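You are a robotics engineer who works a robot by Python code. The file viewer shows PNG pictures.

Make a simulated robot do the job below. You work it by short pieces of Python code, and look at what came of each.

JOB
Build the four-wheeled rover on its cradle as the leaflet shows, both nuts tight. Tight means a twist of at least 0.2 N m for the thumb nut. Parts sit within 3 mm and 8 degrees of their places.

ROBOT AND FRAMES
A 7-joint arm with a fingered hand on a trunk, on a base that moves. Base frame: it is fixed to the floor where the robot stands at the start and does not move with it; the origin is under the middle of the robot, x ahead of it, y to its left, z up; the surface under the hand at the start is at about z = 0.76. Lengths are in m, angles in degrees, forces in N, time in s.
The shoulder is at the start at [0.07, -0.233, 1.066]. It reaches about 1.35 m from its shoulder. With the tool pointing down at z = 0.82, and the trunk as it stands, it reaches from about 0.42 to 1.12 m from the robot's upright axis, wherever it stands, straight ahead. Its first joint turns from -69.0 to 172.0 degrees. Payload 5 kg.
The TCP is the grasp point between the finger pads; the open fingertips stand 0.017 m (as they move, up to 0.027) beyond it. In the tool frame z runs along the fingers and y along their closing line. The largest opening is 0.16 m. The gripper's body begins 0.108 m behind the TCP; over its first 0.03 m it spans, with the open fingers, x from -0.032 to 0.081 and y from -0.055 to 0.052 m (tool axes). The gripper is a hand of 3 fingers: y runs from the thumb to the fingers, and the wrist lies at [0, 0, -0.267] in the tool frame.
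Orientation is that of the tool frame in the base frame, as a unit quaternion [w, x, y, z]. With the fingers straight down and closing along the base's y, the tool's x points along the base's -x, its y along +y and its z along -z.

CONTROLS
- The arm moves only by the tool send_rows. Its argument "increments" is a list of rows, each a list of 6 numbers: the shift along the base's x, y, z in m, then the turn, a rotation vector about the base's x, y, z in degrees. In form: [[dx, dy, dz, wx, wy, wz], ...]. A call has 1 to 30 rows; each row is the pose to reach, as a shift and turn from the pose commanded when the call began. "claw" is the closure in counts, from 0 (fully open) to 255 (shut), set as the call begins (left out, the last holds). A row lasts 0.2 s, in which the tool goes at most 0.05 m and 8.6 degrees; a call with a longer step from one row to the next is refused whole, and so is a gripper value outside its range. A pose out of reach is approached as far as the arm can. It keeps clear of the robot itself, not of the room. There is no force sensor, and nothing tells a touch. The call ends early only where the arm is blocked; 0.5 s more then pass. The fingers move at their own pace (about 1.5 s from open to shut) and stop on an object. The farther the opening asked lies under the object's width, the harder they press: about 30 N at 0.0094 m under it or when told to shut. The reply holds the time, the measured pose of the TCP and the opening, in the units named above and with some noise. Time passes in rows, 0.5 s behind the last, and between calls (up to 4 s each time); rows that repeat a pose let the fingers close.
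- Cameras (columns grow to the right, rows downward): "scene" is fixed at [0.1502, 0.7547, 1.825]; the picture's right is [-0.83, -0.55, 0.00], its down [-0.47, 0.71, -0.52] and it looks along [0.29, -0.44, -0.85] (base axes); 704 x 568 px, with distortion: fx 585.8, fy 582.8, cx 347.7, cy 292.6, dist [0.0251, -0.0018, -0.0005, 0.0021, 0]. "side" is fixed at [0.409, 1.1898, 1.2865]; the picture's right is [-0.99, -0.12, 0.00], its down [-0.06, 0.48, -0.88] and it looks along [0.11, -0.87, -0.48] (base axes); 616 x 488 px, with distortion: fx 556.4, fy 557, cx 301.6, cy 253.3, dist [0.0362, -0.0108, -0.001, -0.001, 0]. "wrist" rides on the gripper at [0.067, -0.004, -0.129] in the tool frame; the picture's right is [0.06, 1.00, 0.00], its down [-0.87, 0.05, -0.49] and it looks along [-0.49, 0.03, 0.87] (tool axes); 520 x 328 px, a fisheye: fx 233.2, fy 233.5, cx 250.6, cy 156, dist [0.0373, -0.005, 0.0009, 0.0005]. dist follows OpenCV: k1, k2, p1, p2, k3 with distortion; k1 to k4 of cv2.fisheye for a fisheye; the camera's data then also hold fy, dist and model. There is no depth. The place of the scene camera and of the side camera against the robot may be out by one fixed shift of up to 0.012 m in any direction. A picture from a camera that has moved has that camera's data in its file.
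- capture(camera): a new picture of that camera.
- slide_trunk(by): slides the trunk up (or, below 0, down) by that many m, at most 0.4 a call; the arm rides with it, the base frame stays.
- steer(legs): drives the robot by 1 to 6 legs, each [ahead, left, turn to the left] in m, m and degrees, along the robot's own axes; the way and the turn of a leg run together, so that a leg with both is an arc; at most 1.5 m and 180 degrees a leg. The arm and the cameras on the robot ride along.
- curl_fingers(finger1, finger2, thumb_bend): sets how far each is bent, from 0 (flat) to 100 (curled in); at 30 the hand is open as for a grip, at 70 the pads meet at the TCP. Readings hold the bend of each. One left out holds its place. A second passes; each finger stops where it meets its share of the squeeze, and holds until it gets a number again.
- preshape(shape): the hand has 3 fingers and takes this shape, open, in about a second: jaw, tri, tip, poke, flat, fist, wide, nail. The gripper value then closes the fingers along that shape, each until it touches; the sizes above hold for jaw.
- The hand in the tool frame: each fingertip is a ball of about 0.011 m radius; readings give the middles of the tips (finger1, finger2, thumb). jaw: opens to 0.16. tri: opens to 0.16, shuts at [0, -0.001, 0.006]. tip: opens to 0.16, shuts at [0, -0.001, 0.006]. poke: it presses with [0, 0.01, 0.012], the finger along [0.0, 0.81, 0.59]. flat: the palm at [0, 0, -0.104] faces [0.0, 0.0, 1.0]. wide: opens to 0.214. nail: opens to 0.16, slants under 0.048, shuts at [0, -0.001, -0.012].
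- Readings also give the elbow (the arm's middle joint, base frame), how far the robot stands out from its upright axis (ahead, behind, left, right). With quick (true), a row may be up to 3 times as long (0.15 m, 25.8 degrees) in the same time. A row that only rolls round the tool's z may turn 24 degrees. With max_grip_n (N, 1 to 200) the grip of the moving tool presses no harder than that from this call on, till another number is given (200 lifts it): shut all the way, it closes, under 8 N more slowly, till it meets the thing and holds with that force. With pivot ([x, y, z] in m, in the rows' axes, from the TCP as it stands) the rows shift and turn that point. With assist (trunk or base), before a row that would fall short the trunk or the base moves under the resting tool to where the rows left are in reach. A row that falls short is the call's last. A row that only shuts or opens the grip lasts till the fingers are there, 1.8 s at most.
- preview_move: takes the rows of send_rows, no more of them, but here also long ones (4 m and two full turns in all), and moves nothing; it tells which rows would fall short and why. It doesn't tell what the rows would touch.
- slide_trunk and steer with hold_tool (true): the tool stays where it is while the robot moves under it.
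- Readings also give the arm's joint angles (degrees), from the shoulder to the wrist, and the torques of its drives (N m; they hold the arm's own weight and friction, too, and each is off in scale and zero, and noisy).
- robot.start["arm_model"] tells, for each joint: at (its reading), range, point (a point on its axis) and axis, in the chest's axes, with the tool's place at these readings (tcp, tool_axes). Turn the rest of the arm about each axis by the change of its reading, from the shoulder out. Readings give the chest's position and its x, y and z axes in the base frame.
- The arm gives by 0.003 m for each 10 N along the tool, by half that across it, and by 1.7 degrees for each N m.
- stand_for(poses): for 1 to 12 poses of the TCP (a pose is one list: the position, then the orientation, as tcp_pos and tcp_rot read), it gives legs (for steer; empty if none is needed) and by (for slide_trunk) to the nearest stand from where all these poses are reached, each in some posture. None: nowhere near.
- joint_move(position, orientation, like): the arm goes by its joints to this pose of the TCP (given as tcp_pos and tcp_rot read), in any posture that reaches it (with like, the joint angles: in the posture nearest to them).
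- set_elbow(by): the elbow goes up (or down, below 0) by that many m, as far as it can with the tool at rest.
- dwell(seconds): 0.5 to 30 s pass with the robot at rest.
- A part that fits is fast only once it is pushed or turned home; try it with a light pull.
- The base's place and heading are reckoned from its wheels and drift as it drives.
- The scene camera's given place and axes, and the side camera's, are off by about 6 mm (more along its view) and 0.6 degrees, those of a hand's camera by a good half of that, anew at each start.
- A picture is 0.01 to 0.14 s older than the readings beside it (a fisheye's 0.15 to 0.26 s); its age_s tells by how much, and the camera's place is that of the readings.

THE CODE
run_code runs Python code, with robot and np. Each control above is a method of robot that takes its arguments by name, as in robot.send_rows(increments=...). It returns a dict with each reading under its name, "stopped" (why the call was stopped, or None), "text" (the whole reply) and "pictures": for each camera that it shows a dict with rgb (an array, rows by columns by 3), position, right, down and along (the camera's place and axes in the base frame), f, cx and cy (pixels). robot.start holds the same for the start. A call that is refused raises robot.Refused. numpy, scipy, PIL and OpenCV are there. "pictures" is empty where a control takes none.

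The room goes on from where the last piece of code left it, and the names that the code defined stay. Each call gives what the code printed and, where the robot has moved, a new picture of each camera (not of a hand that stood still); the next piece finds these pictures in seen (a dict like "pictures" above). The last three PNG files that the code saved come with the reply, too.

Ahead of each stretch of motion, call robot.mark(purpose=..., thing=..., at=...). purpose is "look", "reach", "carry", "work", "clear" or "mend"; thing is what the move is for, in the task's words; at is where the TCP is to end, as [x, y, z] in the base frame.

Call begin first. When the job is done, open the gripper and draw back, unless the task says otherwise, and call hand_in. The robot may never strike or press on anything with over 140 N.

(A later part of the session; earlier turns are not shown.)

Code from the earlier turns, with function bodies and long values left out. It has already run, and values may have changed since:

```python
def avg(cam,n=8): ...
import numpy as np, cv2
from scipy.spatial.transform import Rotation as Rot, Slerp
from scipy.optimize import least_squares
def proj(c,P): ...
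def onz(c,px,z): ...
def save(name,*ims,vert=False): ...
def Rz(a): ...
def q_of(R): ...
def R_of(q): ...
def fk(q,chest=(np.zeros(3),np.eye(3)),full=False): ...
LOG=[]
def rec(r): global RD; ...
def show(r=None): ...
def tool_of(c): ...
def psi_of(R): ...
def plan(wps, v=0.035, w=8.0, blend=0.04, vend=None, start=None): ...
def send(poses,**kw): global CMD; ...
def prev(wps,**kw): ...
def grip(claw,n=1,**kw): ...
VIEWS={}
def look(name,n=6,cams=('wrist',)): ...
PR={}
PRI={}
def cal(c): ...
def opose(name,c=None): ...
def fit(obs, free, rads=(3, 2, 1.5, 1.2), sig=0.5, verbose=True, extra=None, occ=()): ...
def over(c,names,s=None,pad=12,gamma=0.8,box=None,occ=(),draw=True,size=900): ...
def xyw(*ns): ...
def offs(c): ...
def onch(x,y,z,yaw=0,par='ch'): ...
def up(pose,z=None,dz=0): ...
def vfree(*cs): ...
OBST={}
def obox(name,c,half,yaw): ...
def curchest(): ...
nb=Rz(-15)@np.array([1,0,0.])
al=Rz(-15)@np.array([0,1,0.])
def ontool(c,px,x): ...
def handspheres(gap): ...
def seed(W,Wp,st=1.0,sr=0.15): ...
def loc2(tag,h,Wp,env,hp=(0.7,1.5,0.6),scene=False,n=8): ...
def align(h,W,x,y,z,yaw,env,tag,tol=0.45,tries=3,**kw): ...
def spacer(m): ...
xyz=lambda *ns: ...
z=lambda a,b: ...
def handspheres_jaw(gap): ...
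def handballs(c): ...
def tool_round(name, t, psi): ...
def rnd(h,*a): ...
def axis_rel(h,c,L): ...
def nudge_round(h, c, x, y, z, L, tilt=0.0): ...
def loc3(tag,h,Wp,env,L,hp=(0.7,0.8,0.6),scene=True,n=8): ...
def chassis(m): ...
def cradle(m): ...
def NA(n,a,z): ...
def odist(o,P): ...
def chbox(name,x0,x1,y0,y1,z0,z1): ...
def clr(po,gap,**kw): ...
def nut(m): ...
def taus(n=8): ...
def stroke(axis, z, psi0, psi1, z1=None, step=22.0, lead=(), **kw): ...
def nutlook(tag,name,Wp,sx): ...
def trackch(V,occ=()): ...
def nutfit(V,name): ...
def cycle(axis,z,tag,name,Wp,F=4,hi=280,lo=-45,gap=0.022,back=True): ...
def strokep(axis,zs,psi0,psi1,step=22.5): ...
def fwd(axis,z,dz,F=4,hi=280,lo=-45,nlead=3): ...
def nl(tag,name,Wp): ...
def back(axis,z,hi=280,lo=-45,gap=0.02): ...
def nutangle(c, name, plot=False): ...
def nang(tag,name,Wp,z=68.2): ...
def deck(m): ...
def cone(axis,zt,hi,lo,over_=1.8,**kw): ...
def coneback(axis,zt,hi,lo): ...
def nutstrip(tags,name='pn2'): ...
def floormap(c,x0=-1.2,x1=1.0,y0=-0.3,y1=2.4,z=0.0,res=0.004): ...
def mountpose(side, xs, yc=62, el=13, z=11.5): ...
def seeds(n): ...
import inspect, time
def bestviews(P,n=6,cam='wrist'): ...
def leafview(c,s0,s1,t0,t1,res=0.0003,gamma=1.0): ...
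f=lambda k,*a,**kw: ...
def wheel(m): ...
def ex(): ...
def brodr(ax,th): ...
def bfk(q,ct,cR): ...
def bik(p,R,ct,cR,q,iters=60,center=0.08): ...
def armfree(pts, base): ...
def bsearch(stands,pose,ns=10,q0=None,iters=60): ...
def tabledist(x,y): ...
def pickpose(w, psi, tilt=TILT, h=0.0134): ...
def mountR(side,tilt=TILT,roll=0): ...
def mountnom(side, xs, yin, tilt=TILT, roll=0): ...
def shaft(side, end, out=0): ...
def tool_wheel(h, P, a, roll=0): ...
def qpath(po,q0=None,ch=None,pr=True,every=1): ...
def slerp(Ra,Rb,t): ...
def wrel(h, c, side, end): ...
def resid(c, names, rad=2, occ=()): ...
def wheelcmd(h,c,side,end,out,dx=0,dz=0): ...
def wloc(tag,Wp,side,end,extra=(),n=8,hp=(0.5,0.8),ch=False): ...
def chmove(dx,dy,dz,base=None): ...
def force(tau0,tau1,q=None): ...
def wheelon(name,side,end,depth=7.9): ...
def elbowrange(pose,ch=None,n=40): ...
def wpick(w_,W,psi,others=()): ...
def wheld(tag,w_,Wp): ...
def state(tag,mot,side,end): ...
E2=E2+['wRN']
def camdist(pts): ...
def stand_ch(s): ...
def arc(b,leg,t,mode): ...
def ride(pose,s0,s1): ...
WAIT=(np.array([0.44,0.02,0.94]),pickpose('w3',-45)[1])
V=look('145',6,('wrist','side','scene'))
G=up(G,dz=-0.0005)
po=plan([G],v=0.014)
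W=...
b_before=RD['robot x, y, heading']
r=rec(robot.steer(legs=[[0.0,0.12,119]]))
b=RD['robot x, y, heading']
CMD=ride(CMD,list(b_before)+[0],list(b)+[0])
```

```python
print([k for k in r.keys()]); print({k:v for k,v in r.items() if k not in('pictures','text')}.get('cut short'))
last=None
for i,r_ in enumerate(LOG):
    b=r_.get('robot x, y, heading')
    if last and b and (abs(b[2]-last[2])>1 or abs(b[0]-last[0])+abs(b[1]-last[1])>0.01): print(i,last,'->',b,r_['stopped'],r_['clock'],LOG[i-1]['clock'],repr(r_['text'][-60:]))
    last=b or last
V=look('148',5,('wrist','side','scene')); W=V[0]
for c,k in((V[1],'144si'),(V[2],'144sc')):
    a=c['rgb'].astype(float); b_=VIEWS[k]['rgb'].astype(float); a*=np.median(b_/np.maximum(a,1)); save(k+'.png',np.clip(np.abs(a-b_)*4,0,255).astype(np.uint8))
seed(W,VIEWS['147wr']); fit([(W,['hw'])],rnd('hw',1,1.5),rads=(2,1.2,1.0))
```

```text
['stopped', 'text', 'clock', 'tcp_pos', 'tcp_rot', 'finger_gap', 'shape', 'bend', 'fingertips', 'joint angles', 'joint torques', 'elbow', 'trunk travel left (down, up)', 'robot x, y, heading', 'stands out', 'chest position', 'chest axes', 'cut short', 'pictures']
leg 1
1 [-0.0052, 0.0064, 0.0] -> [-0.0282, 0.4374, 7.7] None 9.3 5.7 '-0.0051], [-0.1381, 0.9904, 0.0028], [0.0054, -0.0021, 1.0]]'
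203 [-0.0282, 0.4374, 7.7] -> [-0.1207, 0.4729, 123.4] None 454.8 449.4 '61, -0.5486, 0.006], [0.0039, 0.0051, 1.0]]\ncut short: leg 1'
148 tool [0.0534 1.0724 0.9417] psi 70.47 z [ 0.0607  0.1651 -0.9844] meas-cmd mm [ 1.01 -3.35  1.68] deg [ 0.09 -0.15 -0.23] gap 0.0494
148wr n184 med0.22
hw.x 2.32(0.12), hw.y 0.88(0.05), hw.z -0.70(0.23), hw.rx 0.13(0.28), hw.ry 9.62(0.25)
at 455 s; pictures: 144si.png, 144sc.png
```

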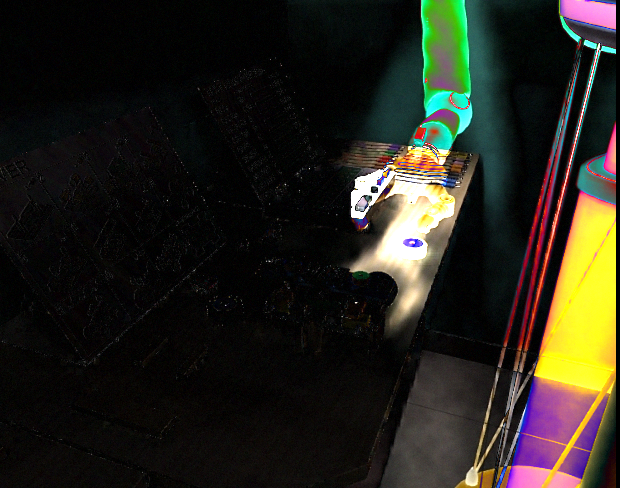

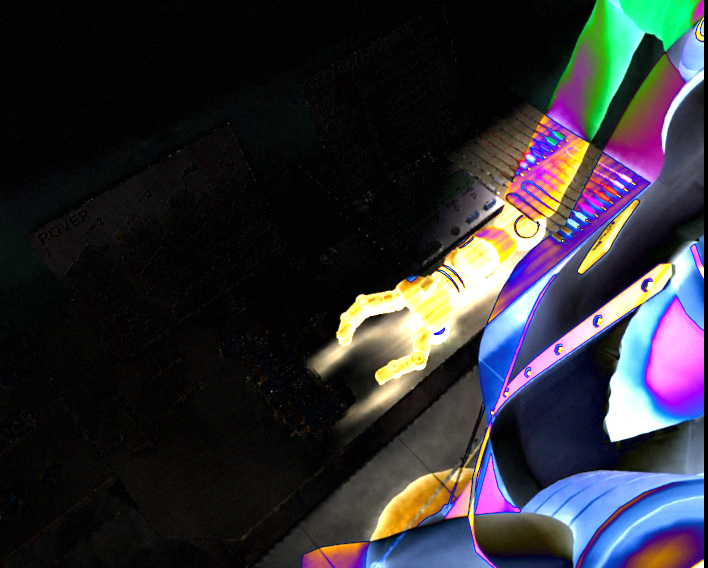

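```python
def fm(c,x0=-0.7,x1=0.9,y0=0.2,y1=2.2,res=0.0035,g=0.6):
    d=cal(c); xs=np.arange(x1,x0,-res); ys=np.arange(y1,y0,-res); X,Y=np.meshgrid(xs,ys,indexing='ij'); P=np.stack([X,Y,0*X],-1)
    uv=proj(d,P).astype(np.float32); im=cv2.remap(c['rgb'].astype(np.float32).mean(2),uv[...,0],uv[...,1],cv2.INTER_CUBIC)
    hp=(im-cv2.GaussianBlur(im,(0,0),8))/np.maximum(cv2.GaussianBlur(im,(0,0),8),10); return np.clip(128+hp*1200,0,255).astype(np.uint8)
a=fm(VIEWS['144wr']); b=fm(VIEWS['148wr']); c_=fm(VIEWS['139wr'])
save('a.png',np.stack([a,b,b],-1),np.stack([b,b,b],-1))
```

```text
at 455 s; pictures: a.png
```

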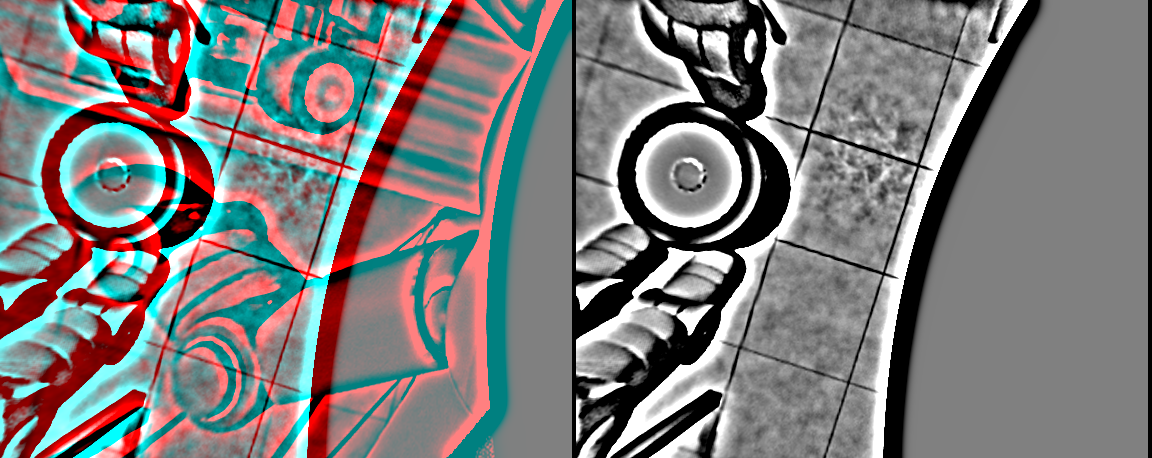

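```python
def tilescore(c,box,res=0.003):
    d=cal(c); n=np.arange(box[0],box[1],res); a=np.arange(box[2],box[3],res); N,A_=np.meshgrid(n,a,indexing='ij'); P=N[...,None]*nb+A_[...,None]*al
    uv=proj(d,P).astype(np.float32); im=cv2.remap(c['rgb'].astype(np.float32).mean(2),uv[...,0],uv[...,1],cv2.INTER_CUBIC)
    hp=(im-cv2.GaussianBlur(im,(0,0),6))/np.maximum(cv2.GaussianBlur(im,(0,0),6),10); im=np.repeat(np.clip(128+hp*1000,0,255).astype(np.uint8)[::-1,::-1,None],3,2).copy()
    for x in np.arange(np.ceil(box[0]/0.1)*0.1,box[1],0.1): r_=int(round((n[-1]-x)/res)); cv2.line(im,(0,r_),(10,r_),(255,0,0),1); cv2.putText(im,'%.1f'%x,(12,r_+4),0,0.4,(255,0,255),1)
    for y in np.arange(np.ceil(box[2]/0.1)*0.1,box[3],0.1): r_=int(round((a[-1]-y)/res)); cv2.line(im,(r_,0),(r_,10),(255,0,0),1); cv2.putText(im,'%.1f'%y,(r_-10,22),0,0.35,(255,0,255),1)
    return im
save('a.png',tilescore(VIEWS['144sc'],(-0.3,0.9,-0.4,1.2)),tilescore(VIEWS['148wr'],(-0.9,0.7,0.8,2.2)))
save('b.png',tilescore(VIEWS['144wr'],(-0.9,0.7,0.8,2.6)),tilescore(VIEWS['139wr'],(-0.9,0.7,0.8,2.6)))
```

```text
at 455 s; pictures: a.png, b.png
```

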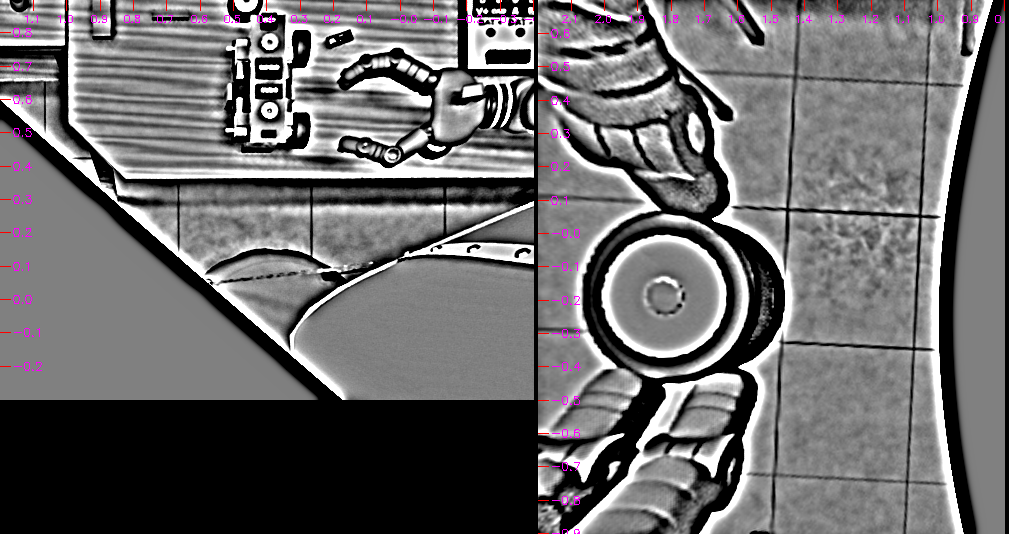

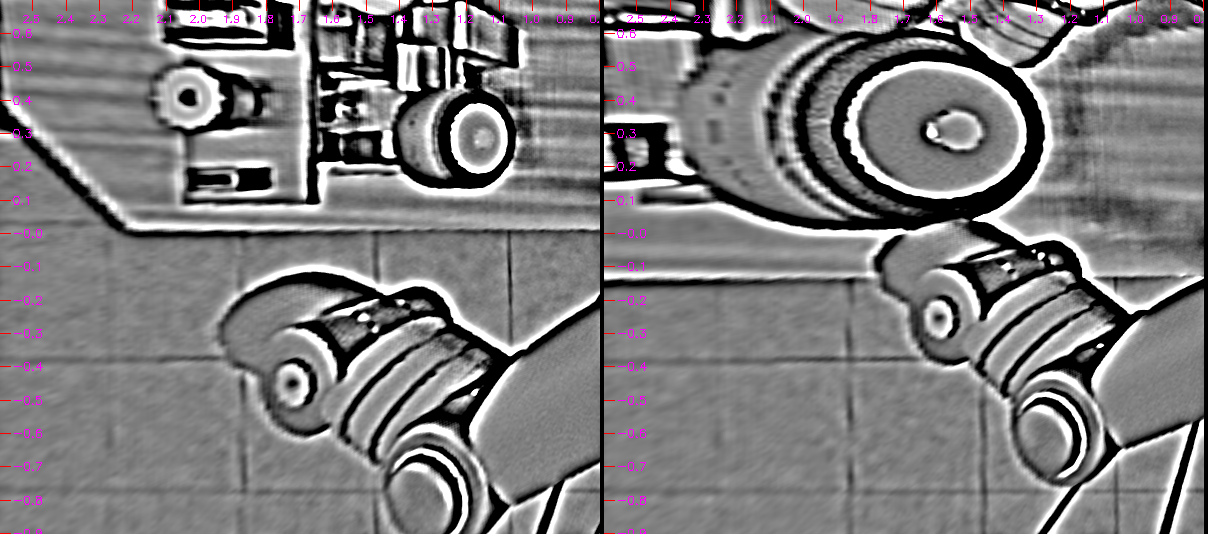

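```python
po_=np.array([(1.445,0.071),(1.052,0.050),(1.469,-0.328),(1.070,-0.349),(1.487,-0.727),(1.091,-0.745),(1.421,0.467),(1.031,0.446)])
pt_=np.array([(1.465,0.024),(1.065,0.024),(1.465,-0.376),(1.065,-0.376),(1.465,-0.776),(1.065,-0.776),(1.465,0.424),(1.065,0.424)])
Po=np.array([NA(n,a,0) for a,n in po_]); Pt=np.array([NA(n,a,0) for a,n in pt_]); B=np.array([-0.1207,0.4729,0])
s=least_squares(lambda x:(((Po-B)@Rz(x[2]).T+B+[x[0],x[1],0])-Pt).ravel(),[0,0,0]); print(s.x,np.round(s.fun.reshape(-1,3)[:,:2]*1e3).tolist())
FR=(np.eye(3),np.zeros(3))
def totrue(p): return FR[0]@np.asarray(p,float)+FR[1]
def toodo(p): return [float(x) for x in FR[0].T@(np.asarray(p,float)-FR[1])]
def conv(r):
    d={k:v for k,v in r.items() if k!='pictures'}; d['raw']=dict(d)
    for k in('tcp_pos','elbow','chest position'): d[k]=np.round(totrue(r[k]),4).tolist()
    d['tcp_rot']=list(q_of(FR[0]@R_of(r['tcp_rot']))); d['chest axes']=(np.array(r['chest axes'])@FR[0].T).tolist()
    b=r['robot x, y, heading']; p=totrue([b[0],b[1],0]); d['robot x, y, heading']=[round(p[0],4),round(p[1],4),round(b[2]+float(np.degrees(np.arctan2(FR[0][1,0],FR[0][0,0]))),2)]
    return d
def rec(r):
    global RD
    RD=conv(r); LOG.append(RD); return r
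def rows_of(poses,start=None):
    p0,R0_=start or CMD
    return [[float(x) for x in np.r_[FR[0].T@(p-p0),FR[0].T@np.degrees(Rot.from_matrix(R@R0_.T).as_rotvec())]] for p,R in poses]
def look(name,n=6,cams=('wrist',)):
    out=[]
    for cam in cams:
        c=avg(cam,n); c['rd']=RD; c['cam']=cam; c['name']=name+cam[:2]; c.pop('rgbf'); VIEWS[c['name']]=c; out.append(c)
        if cam=='wrist':
            c['position']=totrue(c['position'])
            for k in('right','down','along'): c[k]=FR[0]@np.asarray(c[k],float)
            p,R=tool_of(c); print(name,'tool',np.round(p,4),'psi %.2f'%psi_of(R),'z',np.round(R[:,2],4),'meas-cmd mm',np.round((p-CMD[0])*1e3,2),'deg',np.round(np.degrees(Rot.from_matrix(R@CMD[1].T).as_rotvec()),2),'gap',RD['finger_gap'])
    return out[0] if len(out)==1 else out
def reframe(Q,t):
    # true <- Q*(old true)+t, for everything that came from the robot
    global FR,CMD,RD
    FR=(Q@FR[0],Q@FR[1]+t); CMD=(Q@CMD[0]+t,Q@CMD[1]); raw=RD.get('raw') or {k:v for k,v in RD.items() if k not in('cmd','cam')}; RD=conv(raw); RD['cmd']=CMD
def mark(purpose,thing,at): robot.mark(purpose=purpose,thing=thing,at=toodo(at))
CMD=((np.array(RD['tcp_pos'])+tool_of(VIEWS['148wr'])[0])/2-np.array([0,0,0.0016]),CMD[1])
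Q=Rz(s.x[2]); reframe(Q,B+[s.x[0],s.x[1],0]-Q@B); show()
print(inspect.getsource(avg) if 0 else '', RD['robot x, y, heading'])
```

```text
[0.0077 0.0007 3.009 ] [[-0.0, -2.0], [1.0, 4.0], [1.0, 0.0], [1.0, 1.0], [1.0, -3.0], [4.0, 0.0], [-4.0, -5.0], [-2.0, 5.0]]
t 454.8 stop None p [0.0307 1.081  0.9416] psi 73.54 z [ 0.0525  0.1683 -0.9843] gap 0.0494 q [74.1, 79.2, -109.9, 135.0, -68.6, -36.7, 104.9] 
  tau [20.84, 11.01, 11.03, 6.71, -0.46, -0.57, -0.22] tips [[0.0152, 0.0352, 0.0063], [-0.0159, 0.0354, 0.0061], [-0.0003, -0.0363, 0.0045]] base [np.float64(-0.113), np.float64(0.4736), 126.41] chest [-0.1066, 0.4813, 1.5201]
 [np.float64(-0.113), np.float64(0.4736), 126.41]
at 455 s; pictures: none, as the robot has not moved
```

```python
for k in xyw('ch'): PRI[k]=(PR[k],0.7 if k[-1]!='w' else 0.6)
fit([(c,E2) for c in V[1:]],xyw('ch'),rads=(1.5,1.0)); Qc=opose('ch')[1]
obox('rail1',onz(cal(V[2]),(166,366),0.768),[0.006,0.035,0.006],-15); obox('rail2',onz(cal(V[2]),(186,391),0.768),[0.006,0.035,0.006],-15); obox('plate',onz(cal(V[2]),(122,420),0.77),[0.065,0.022,0.007],-15)
print([np.round(OBST[k][1],3) for k in('rail1','rail2','plate')])
M=tool_wheel('hw',*shaft(1,-1,72)); M=up(M,dz=0.004)
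wps=[(onch(-68,200,55)[0],slerp(CMD[1],M[1],0.78)),M]
kw=dict(v=[0.045,0.03],w=7.5,blend=0.06)
po=plan(wps,**kw); qs=qpath(po,every=2); clr(po,0.05,lim=0.05); print(min([round(camdist(fk(q_,curchest(),True)[2][None])[0],2) for q_ in qs])); print(prev(wps,**kw))
```

```text
148si n1341 med0.23 | 148sc n1409 med0.23
ch.x 462.02(0.06), ch.y 472.66(0.07), ch.yaw -15.28(0.06)
[array([0.71 , 0.56 , 0.768]), array([0.642, 0.578, 0.768]), array([0.701, 0.687, 0.77 ])]
0 [0.037 1.074 0.939] [  73.   80. -110.  134.  -66.  -35.  102.] dq 3 e 0.0000 m 10 free 0.366 elb [0.41 1.09 1.47]
2 [0.087 1.027 0.929] [  68.   89. -109.  134.  -59.  -28.   91.] dq 6 e 0.0000 m 10 free 0.376 elb [0.47 1.04 1.49]
4 [0.15  0.967 0.917] [  62.   96. -109.  133.  -53.  -17.   79.] dq 6 e 0.0000 m 11 free 0.394 elb [0.51 0.98 1.52]
6 [0.214 0.907 0.904] [  56.  101. -110.  129.  -48.   -5.   69.] dq 6 e 0.0000 m 15 free 0.402 elb [0.53 0.95 1.55]
8 [0.277 0.847 0.892] [  48.  102. -112.  123.  -45.    6.   60.] dq 6 e 0.0000 m 21 free 0.339 elb [0.53 0.94 1.56]
10 [0.34  0.787 0.88 ] [  41.  100. -115.  115.  -42.   17.   53.] dq 6 e 0.0000 m 29 free 0.279 elb [0.52 0.96 1.56]
12 [0.403 0.727 0.867] [  32.   95. -117.  106.  -40.   29.   45.] dq 6 e 0.0000 m 30 free 0.226 elb [0.51 0.98 1.53]
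14 [0.444 0.673 0.849] [  24.   86. -118.   96.  -42.   41.   39.] dq 6 e 0.0000 m 29 free 0.157 elb [0.48 1.01 1.45]
16 [0.44  0.642 0.826] [  19.   76. -118.   85.  -50.   52.   32.] dq 5 e 0.0000 m 29 free 0.078 elb [0.45 1.02 1.35]
18 [0.439 0.637 0.822] [  18.   74. -116.   83.  -52.   53.   29.] dq 1 e 0.0000 m 31 free 0.064 elb [0.44 1.02 1.33]
19 [0.439 0.637 0.822] [  17.   74. -116.   83.  -53.   53.   29.] dq 1 e 0.0000 m 31 free 0.063 elb [0.44 1.02 1.33]
{} rows 20 ik err 0.0000 margin (9.5, 1, array([  69.,   84., -107.,  135.,  -63.,  -33.,   97.])) q end [  11.   74. -108.   82.  -57.   52.   27.]
0.18
every row is in reach
fingertips at the last pose, as now bent (base frame): [[0.404, 0.61, 0.837], [0.404, 0.616, 0.808], [0.472, 0.591, 0.823]]
at 455 s; pictures: scene, wrist, side
```

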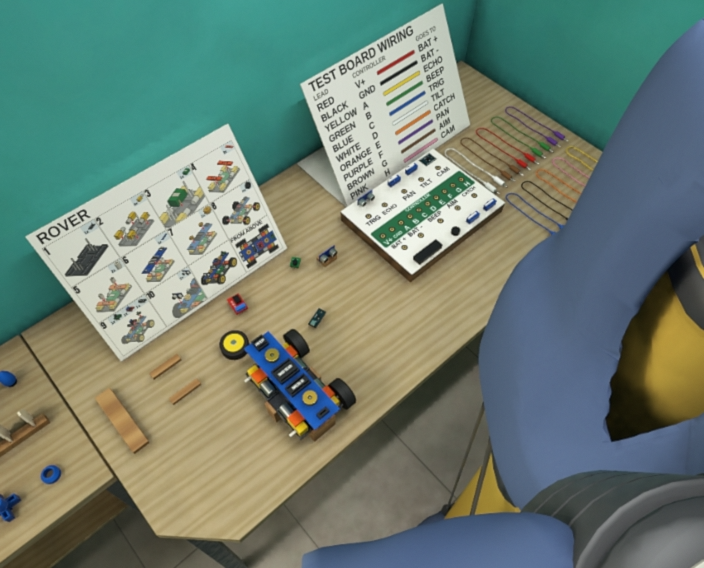

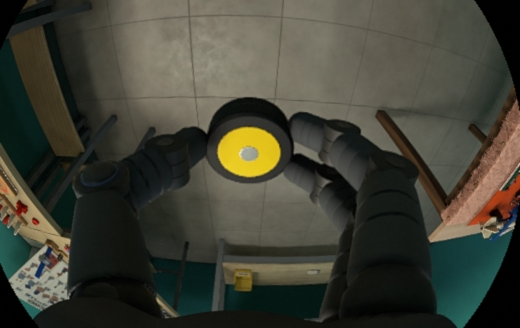

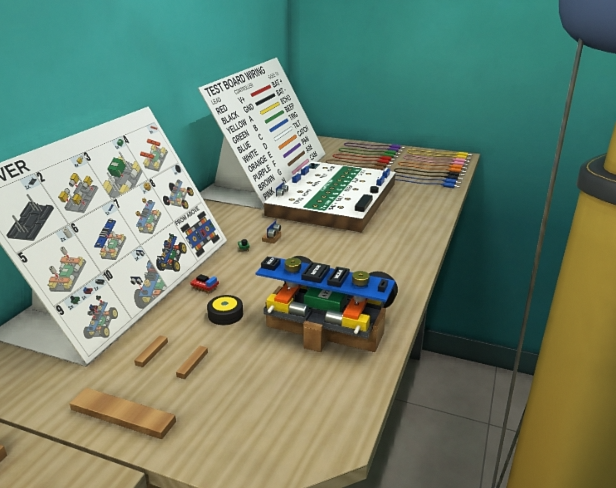

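```python
ok=send(po); show(); print(RD['elbow'])
V=look('149',8,('wrist','side','scene')); W=V[0]
vf=vfree(W)
for k in vf: PRI[k]=(0,6 if k[-2]=='.' else 0.5)
save('a.png',over(W,['hw']+E2,box=(0,0,520,328),s=2.3))
```

```text
t 459.6 stop None p [0.44   0.6378 0.8229] psi 74.46 z [-0.2633 -0.9487 -0.175 ] gap 0.0493 q [31.2, 72.9, -135.6, 85.8, -41.2, 55.1, 36.3] 
  tau [0.96, 39.55, -8.82, 2.72, -2.82, 0.97, -0.28] tips [[0.0152, 0.0352, 0.0063], [-0.0159, 0.0354, 0.0061], [-0.0003, -0.0363, 0.0045]] base [np.float64(-0.113), np.float64(0.4736), 126.31] chest [-0.1049, 0.4801, 1.5192]
[0.4152, 1.0403, 1.3445]
149 tool [0.4395 0.6395 0.8228] psi 74.25 z [-0.2666 -0.9478 -0.175 ] meas-cmd mm [0.18 2.56 1.3 ] deg [ 0.43 -0.38  0.21] gap 0.0493
at 460 s; pictures: scene, wrist, side, a.png
```

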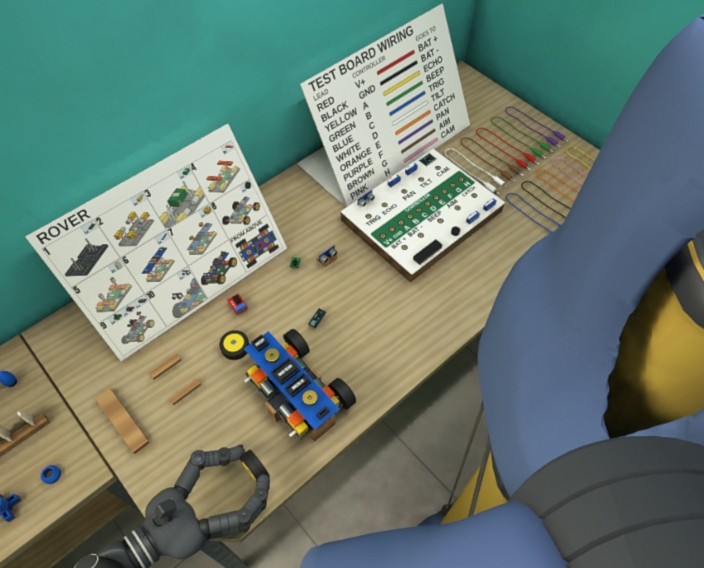

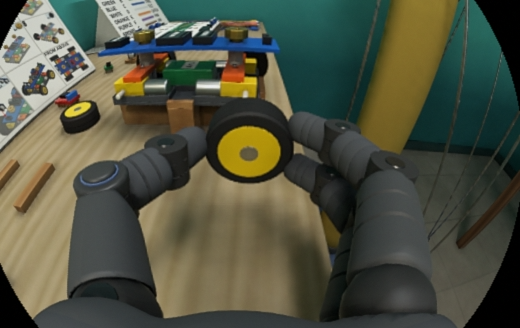

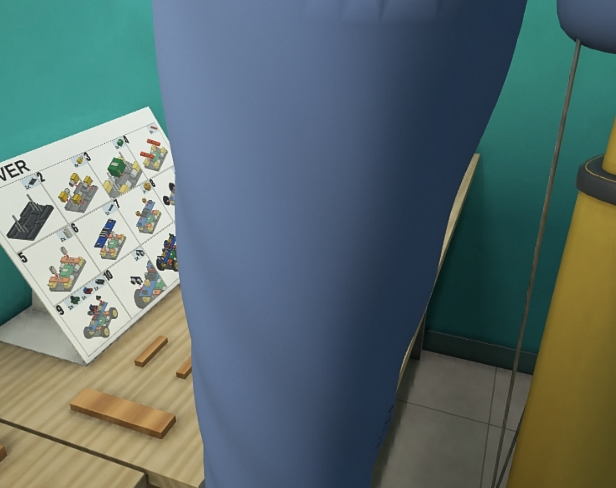

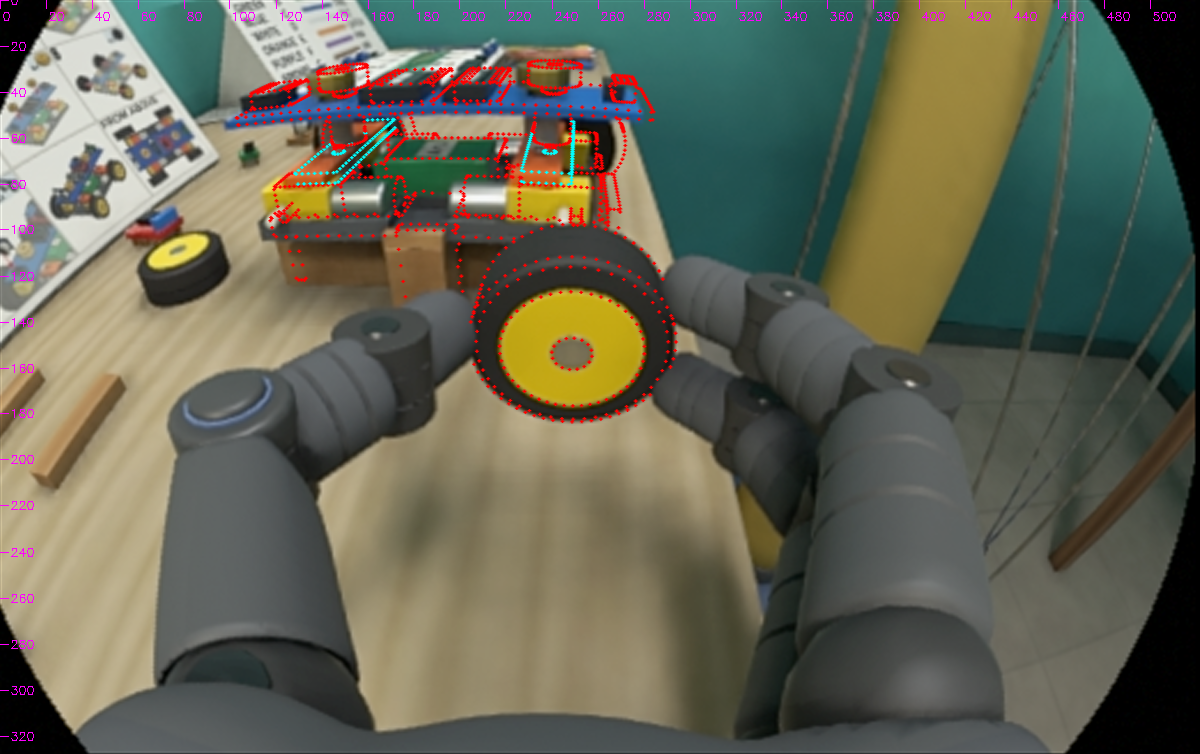

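```python
PR['v149wr.x']=-3.5; PR['v149wr.y']=3.5
fit([(W,E2+['w1'])],vf,rads=(5,4,3,2,1.2),verbose=2,occ=['hw'])
fit([(W,E2+['w1','hw']),(V[2],['hw'])],vf+rnd('hw',0.7,1.0),rads=(2,1.2,1.0),verbose=2,occ=E2)
print(wrel('hw',W,1,-1),np.round(offs(W)[0]*1e3,2),np.round(np.degrees(Rot.from_matrix(offs(W)[1]).as_rotvec()),2))
print(resid(W,E2+['w1','hw'])); print(resid(V[2],['hw']))
save('a.png',over(W,['hw']+E2+['w1'],box=(50,10,310,190),s=4.6))
save('b.png',over(V[2],['hw','pD'],pad=10,size=600,gamma=0.6,occ=E2))
```

```text
149wr n1529 med0.31
v149wr.x -6.56(0.23), v149wr.y -2.56(0.23), v149wr.z 0.20(0.24), v149wr.rx -0.11(0.09), v149wr.ry -0.15(0.04), v149wr.rz 0.19(0.08)
149wr n1718 med0.30 | 149sc n156 med0.25
v149wr.x -6.83(0.18), v149wr.y -2.95(0.16), v149wr.z 0.25(0.23), v149wr.rx -0.04(0.09), v149wr.ry -0.18(0.04), v149wr.rz 0.29(0.06), hw.x 2.17(0.10), hw.y 0.89(0.04), hw.z -0.97(0.19), hw.rx -0.53(0.27), hw.ry 7.79(0.22)
(array([-4.86, 69.6 ,  4.71]), array([2.35, 1.17])) [-6.66 -0.39  1.55] [ 0.38 -0.56  0.5 ]
{'cr': ([-0.1, -0.16], 77), 'ch': ([0.02, -0.16], 155), 'pA': ([-0.16, -0.32], 82), 'pB': ([0.26, 0.2], 35), 'pC': ([0.15, 0.62], 29), 'pD': ([0.03, -0.15], 76), 'pbat': ([-0.03, 0.17], 68), 'ps1': ([0.23, -0.11], 93), 'ps2': ([0.41, -0.02], 93), 'pp1': ([-0.1, -0.22], 28), 'pp2': ([-0.01, 0.69], 29), 'pd': ([0.04, 0.02], 451), 'pn1': ([-0.18, 0.06], 90), 'pn2': ([0.01, 0.22], 87), 'wRF': ([-0.53, 0.28], 18), 'wRN': ([-0.72, 0.4], 27), 'w1': ([0.04, 0.0], 219), 'hw': ([0.01, 0.0], 195)}
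{'hw': ([-0.03, -0.18], 165)}
at 460 s; pictures: a.png, b.png
```

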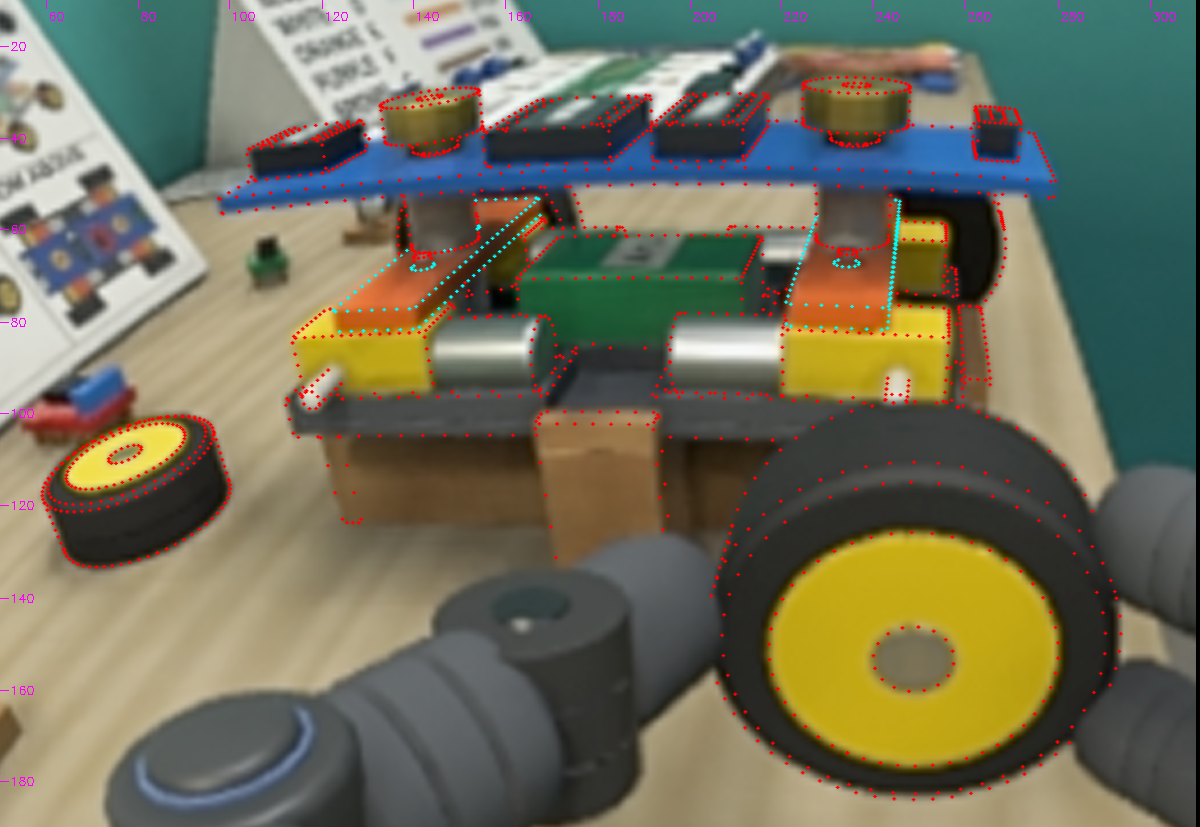

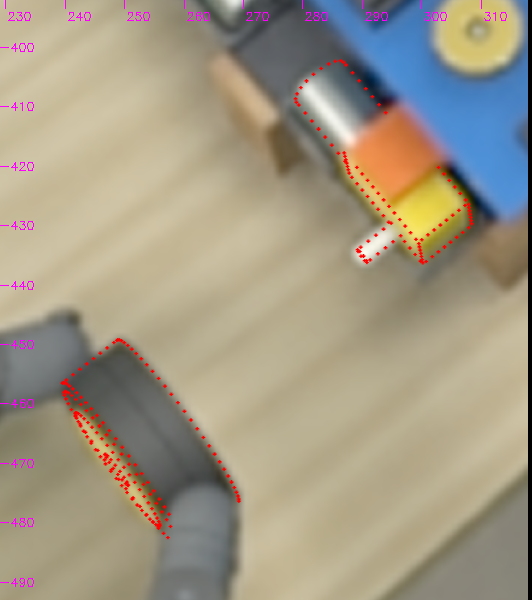

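```python
Q=Rz(0.25); c0=CMD[0].copy(); reframe(Q,c0+np.array([-0.0064,-0.0012,0])-Q@c0); W['rd']=RD
print(np.round(offs(W)[0]*1e3,2))
M=wheelcmd('hw',W,1,-1,7,dz=0.2); print(np.round(Qc.T@(M[0]-CMD[0])*1e3,2),np.round(np.degrees(Rot.from_matrix(M[1]@CMD[1].T).as_rotvec()),2))
po=plan([M],v=0.02); clr(po,0.05,lim=0.03); send(po+[M]); show(); print(RD['elbow'])
def wloc(tag,Wp,side,end,extra=(),n=8,hp=(0.7,0.9),ch=False,cams=('wrist','scene')):
    V=look(tag,n,cams); W=V[0]; seed(W,Wp); env=E2+list(extra)
    fit([(W,env)],vfree(W),rads=(3,2,1.2),verbose=False,occ=['hw'])
    fr=vfree(W)+rnd('hw',*hp)
    if ch:
        for k in xyw('ch'): PRI[k]=(PR[k],0.7 if k[-1]!='w' else 0.6)
        fr+=xyw('ch')
    fit([(W,env+['hw'])]+[(c,['hw']+(E2 if ch else [])) for c in V[1:]],fr,rads=(2,1.5,1.2,1.0),verbose=2,occ=E2)
    print('wheel-shaft',wrel('hw',W,side,end),'offs',np.round(offs(W)[0]*1e3,2),np.round(np.degrees(Rot.from_matrix(offs(W)[1]).as_rotvec()),2))
    for c in V[1:]: print(c['name'],resid(c,['hw'],occ=E2))
    return V
V=wloc('150',W,1,-1,['w1']); W=V[0]; print(resid(W,E2,occ=['hw']))
save('a.png',over(W,['hw']+E2,box=(50,0,350,190),s=4))
save('b.png',over(V[1],['hw','pD'],pad=10,size=500,gamma=0.6,occ=E2),over(V[1],['hw','pD'],pad=10,size=500,gamma=0.6,draw=False))
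```

```text
[-0.26  0.81  1.55]
[  5.27 -62.51  -5.41] [-2.12  1.06 -0.74]
{'chassis': (21.5, 6, 24), 'cradY': (20.0, 6, 24), 'shN': (28.9, 6, 0), 'stN': (29.1, 6, 24)} rows 7 ik err 0.0000 margin (16.5, 0, array([  27.,   72., -131.,   85.,  -43.,   55.,   35.])) q end [  10.   72. -112.   85.  -49.   52.   31.]
t 461.2 stop None p [0.42   0.5748 0.8188] psi 73.84 z [-0.2766 -0.9514 -0.1356] gap 0.0493 q [20.1, 71.6, -126.4, 87.2, -39.6, 52.7, 36.9] 
  tau [-2.48, 43.0, -8.89, 3.88, -2.63, 0.93, -0.2] tips [[0.0152, 0.0352, 0.0063], [-0.0159, 0.0354, 0.0061], [-0.0003, -0.0363, 0.0045]] base [np.float64(-0.1186), np.float64(0.47), 126.56] chest [-0.1112, 0.4749, 1.5186]
[0.418, 1.0148, 1.3178]
150 tool [0.4208 0.577  0.8176] psi 73.71 z [-0.2786 -0.9508 -0.1356] meas-cmd mm [-0.72  2.95  1.53] deg [ 0.51 -0.26  0.17] gap 0.0493
150wr n1588 med0.30 | 150sc n153 med0.25
v150wr.x -0.69(0.11), v150wr.y -1.21(0.14), v150wr.z 0.10(0.10), v150wr.rx 0.01(0.06), v150wr.ry -0.18(0.03), v150wr.rz 0.03(0.05), hw.x 2.20(0.10), hw.y 0.90(0.04), hw.z -0.99(0.17), hw.rx -0.60(0.27), hw.ry 7.76(0.21)
wheel-shaft (array([-1.28,  7.58,  0.2 ]), array([0.15, 0.43])) offs [-1.42  1.73  1.63] [ 0.52 -0.44  0.2 ]
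150sc {'hw': ([-0.05, -0.17], 164)}
{'cr': ([-0.26, -0.08], 38), 'ch': ([0.02, -0.14], 136), 'pA': ([-0.01, -0.32], 95), 'pB': ([0.12, -0.01], 35), 'pC': ([-0.37, 0.99], 28), 'pD': ([-0.07, 0.45], 29), 'pbat': ([0.16, -0.17], 68), 'ps1': ([0.15, -0.08], 96), 'ps2': ([0.27, 0.02], 76), 'pp1': ([-0.46, 0.97], 28), 'pp2': ([0.49, 1.07], 28), 'pd': ([0.04, 0.03], 449), 'pn1': ([-0.15, 0.03], 89), 'pn2': ([0.06, 0.13], 89), 'wRF': ([-0.9, 0.43], 10), 'wRN': ([-0.96, 0.65], 25)}
at 461 s; pictures: scene, wrist, side, a.png, b.png
```

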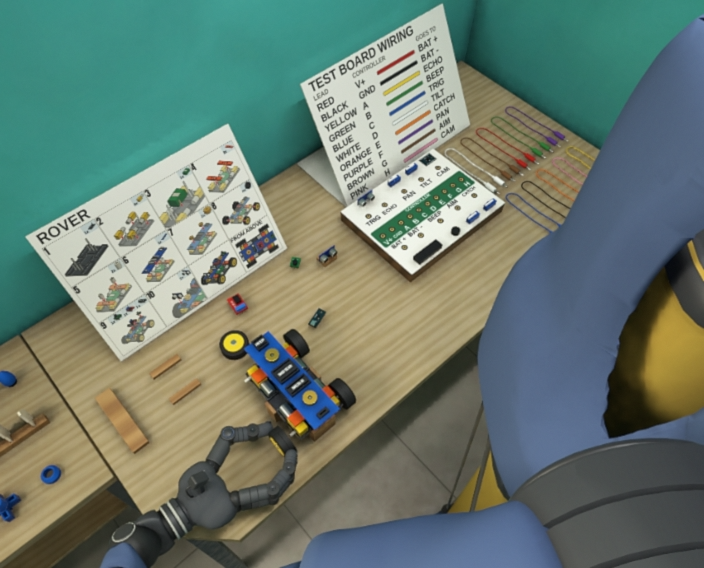

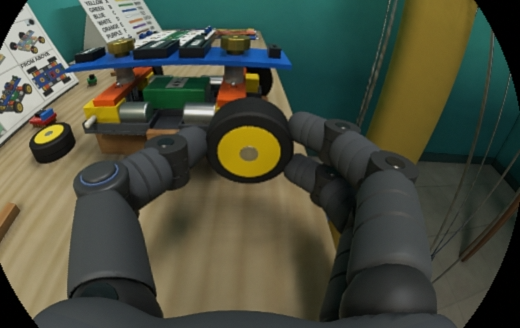

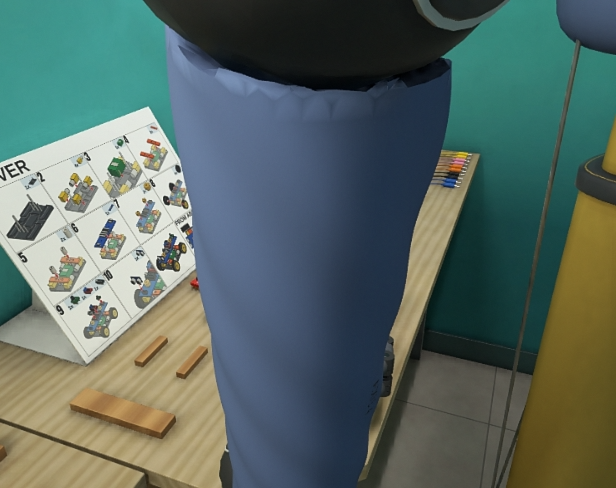

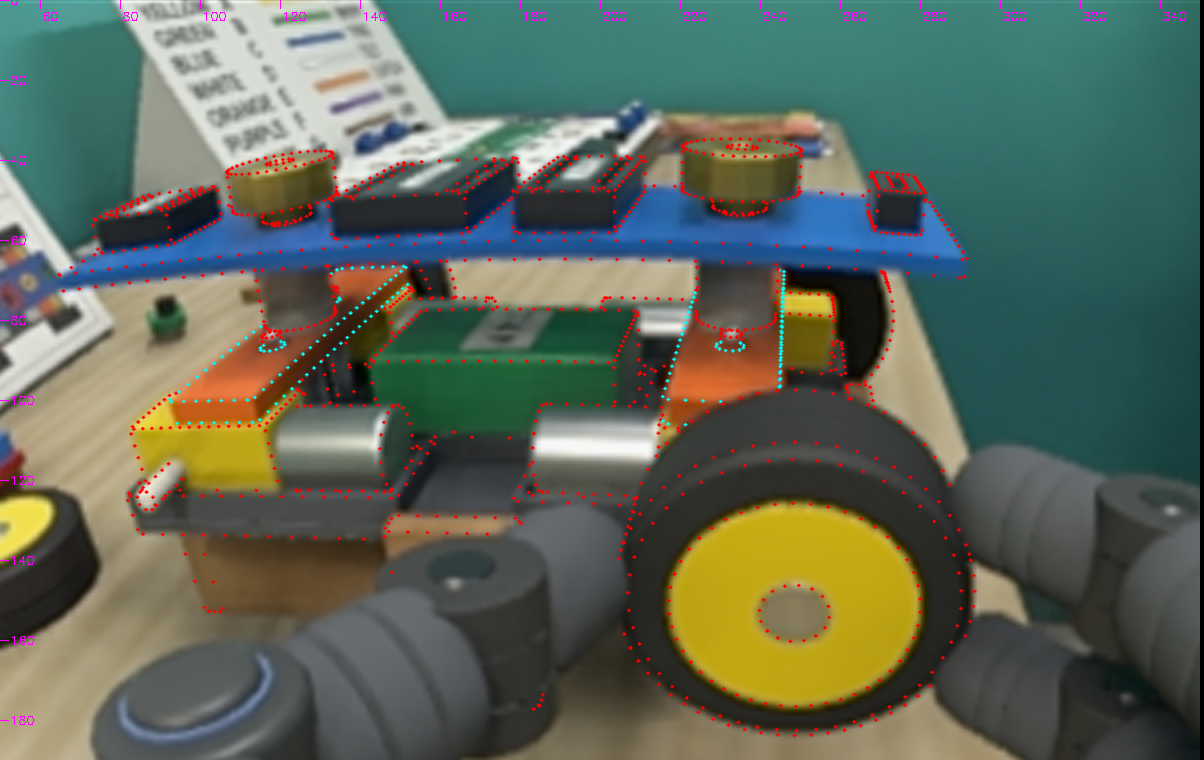

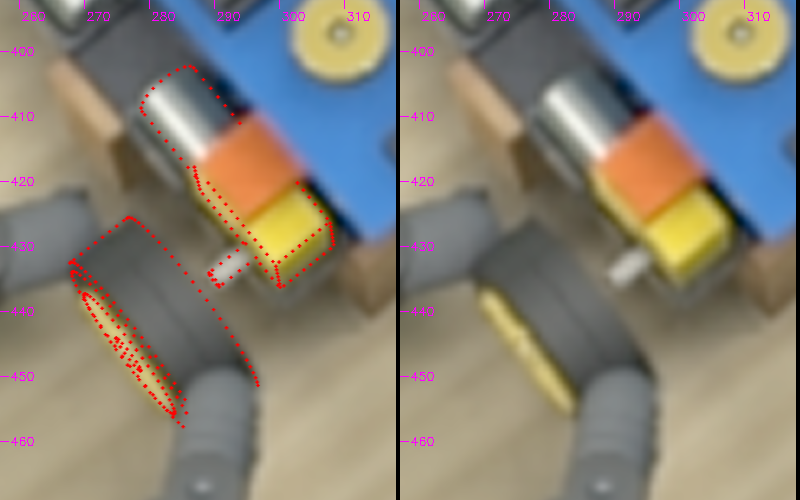

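```python
send([chmove(0.6,-2.5,-0.1),chmove(1.15,-4.4,-0.2),chmove(1.15,-5.4,-0.2),chmove(1.15,-5.4,-0.2)]); T0=np.array(RD['joint torques'])
V=wloc('151',W,1,-1,['w1']); W=V[0]; e=wrel('hw',W,1,-1)[0]
if np.hypot(e[0],e[2])<0.55:
    send([chmove(-0.3*e[0],-d,-0.5*e[2]) for d in(1.5,3,e[1]+2.5,e[1]+2.5)]); T0=(T0+np.array(RD['joint torques']))/2
    V=wloc('152',W,1,-1,['w1'],ch=True); W=V[0]
```

```text
151 tool [0.422  0.568  0.8171] psi 73.67 z [-0.2793 -0.9507 -0.1349] meas-cmd mm [ 0.76 -0.53  1.21] deg [ 0.45 -0.3   0.12] gap 0.0493
151wr n1566 med0.28 | 151sc n156 med0.34
v151wr.x -1.47(0.10), v151wr.y 1.75(0.14), v151wr.z 0.25(0.10), v151wr.rx 0.02(0.06), v151wr.ry -0.16(0.03), v151wr.rz 0.12(0.05), hw.x 2.39(0.10), hw.y 0.91(0.05), hw.z -1.36(0.17), hw.rx -0.64(0.28), hw.ry 7.53(0.22)
wheel-shaft (array([ 0.72,  1.52, -0.48]), array([0.34, 0.52])) offs [-0.71  1.21  1.46] [ 0.47 -0.46  0.25]
151sc {'hw': ([-0.2, -0.55], 165)}
at 462 s; pictures: scene, wrist, side
```

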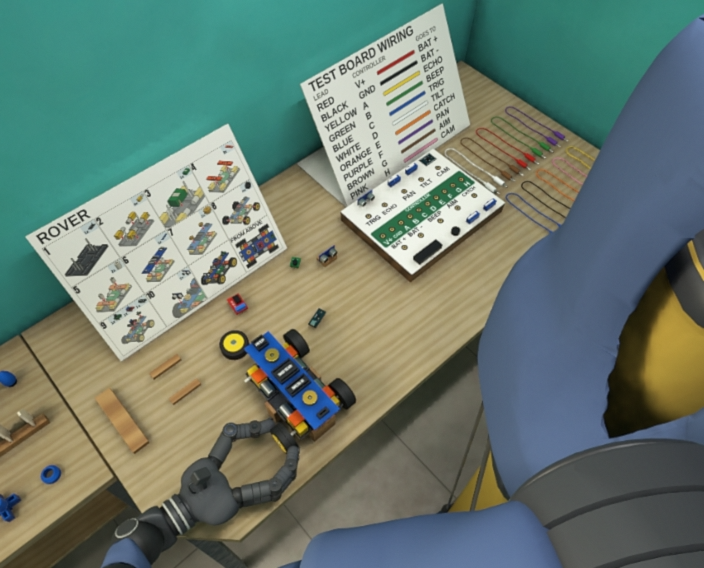

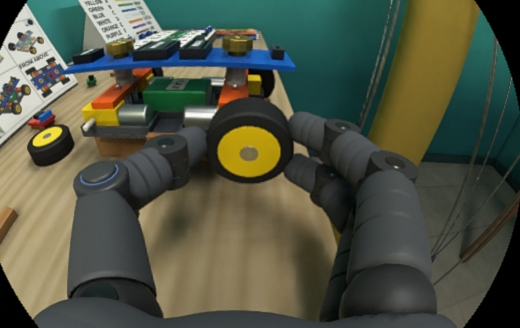

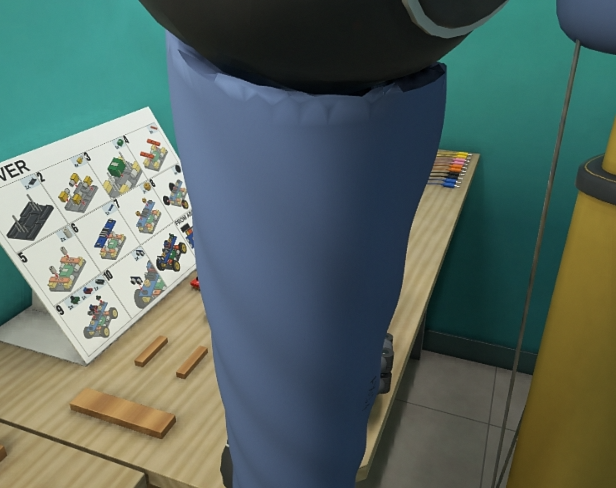

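```python
send([chmove(-0.4,-d,0.2) for d in(0.8,2,3.1,4.2,4.2)]); print('force',force(T0,RD['joint torques'])); T1=np.array(RD['joint torques'])
V=wloc('152',W,1,-1,['w1'],ch=True); W=V[0]
```

```text
force [ 1.4 -3.9 -0.2]
152 tool [0.4198 0.5676 0.816 ] psi 73.67 z [-0.2788 -0.9515 -0.1302] meas-cmd mm [ 0.04  3.07 -0.15] deg [ 0.11 -0.5   0.13] gap 0.0497
152wr n1542 med0.30 | 152sc n1538 med0.22
v152wr.x 0.08(0.13), v152wr.y -0.75(0.15), v152wr.z 1.63(0.10), v152wr.rx 0.06(0.06), v152wr.ry -0.20(0.03), v152wr.rz 0.05(0.05), hw.x 2.27(0.09), hw.y 0.99(0.04), hw.z -0.93(0.17), hw.rx -0.53(0.27), hw.ry 6.99(0.21), ch.x 462.09(0.08), ch.y 472.66(0.08), ch.yaw -15.34(0.06)
wheel-shaft (array([ 0.57, -1.09, -0.2 ]), array([0.65, 0.41])) offs [0.12 2.32 1.49] [ 0.17 -0.7   0.18]
152sc {'hw': ([0.02, -0.09], 163)}
at 463 s; pictures: scene, wrist, side
```

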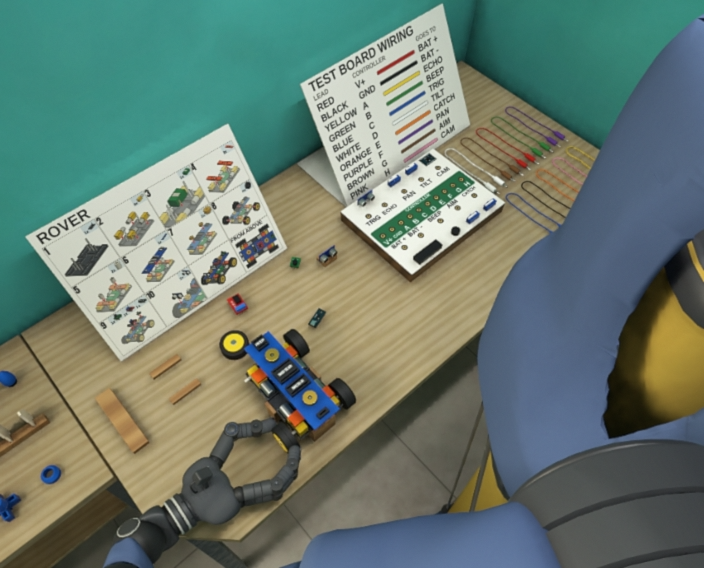

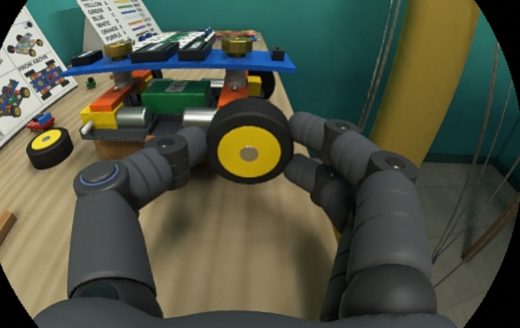

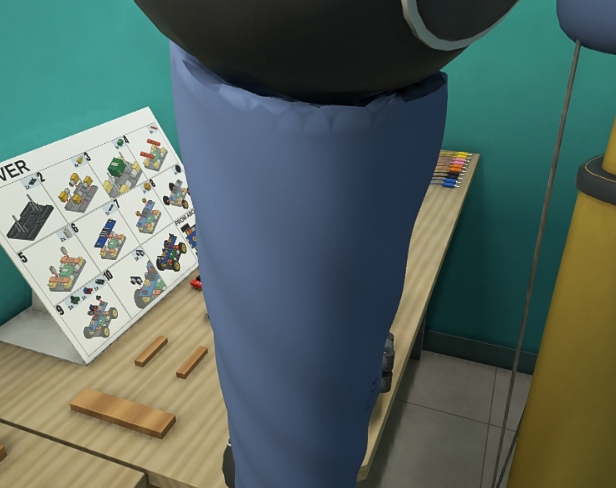

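```python
send([chmove(-0.35,0.3,0.05),chmove(-0.7,0.3,0.1),chmove(-0.7,0,0.1)]); print('force',force(T0,RD['joint torques']))
V=wloc('153',W,1,-1,['w1'],ch=True); W=V[0]
```

```text
force [ 1.4 -3.   1.7]
153 tool [0.4194 0.5661 0.817 ] psi 73.63 z [-0.2793 -0.9513 -0.1308] meas-cmd mm [0.37 1.33 0.78] deg [ 0.14 -0.51  0.1 ] gap 0.0493
153wr n1539 med0.30 | 153sc n1532 med0.23
v153wr.x -0.44(0.13), v153wr.y 0.22(0.15), v153wr.z 0.84(0.10), v153wr.rx 0.03(0.06), v153wr.ry -0.17(0.03), v153wr.rz 0.04(0.05), hw.x 2.28(0.09), hw.y 1.07(0.04), hw.z -0.89(0.17), hw.rx -0.56(0.28), hw.ry 6.37(0.22), ch.x 461.90(0.08), ch.y 472.61(0.08), ch.yaw -14.94(0.06)
wheel-shaft (array([ 0.39, -1.27, -0.2 ]), array([ 1.27, -0.02])) offs [-0.07  1.55  1.62] [ 0.18 -0.68  0.14]
153sc {'hw': ([0.01, -0.12], 160)}
at 464 s; pictures: scene, wrist, side
```

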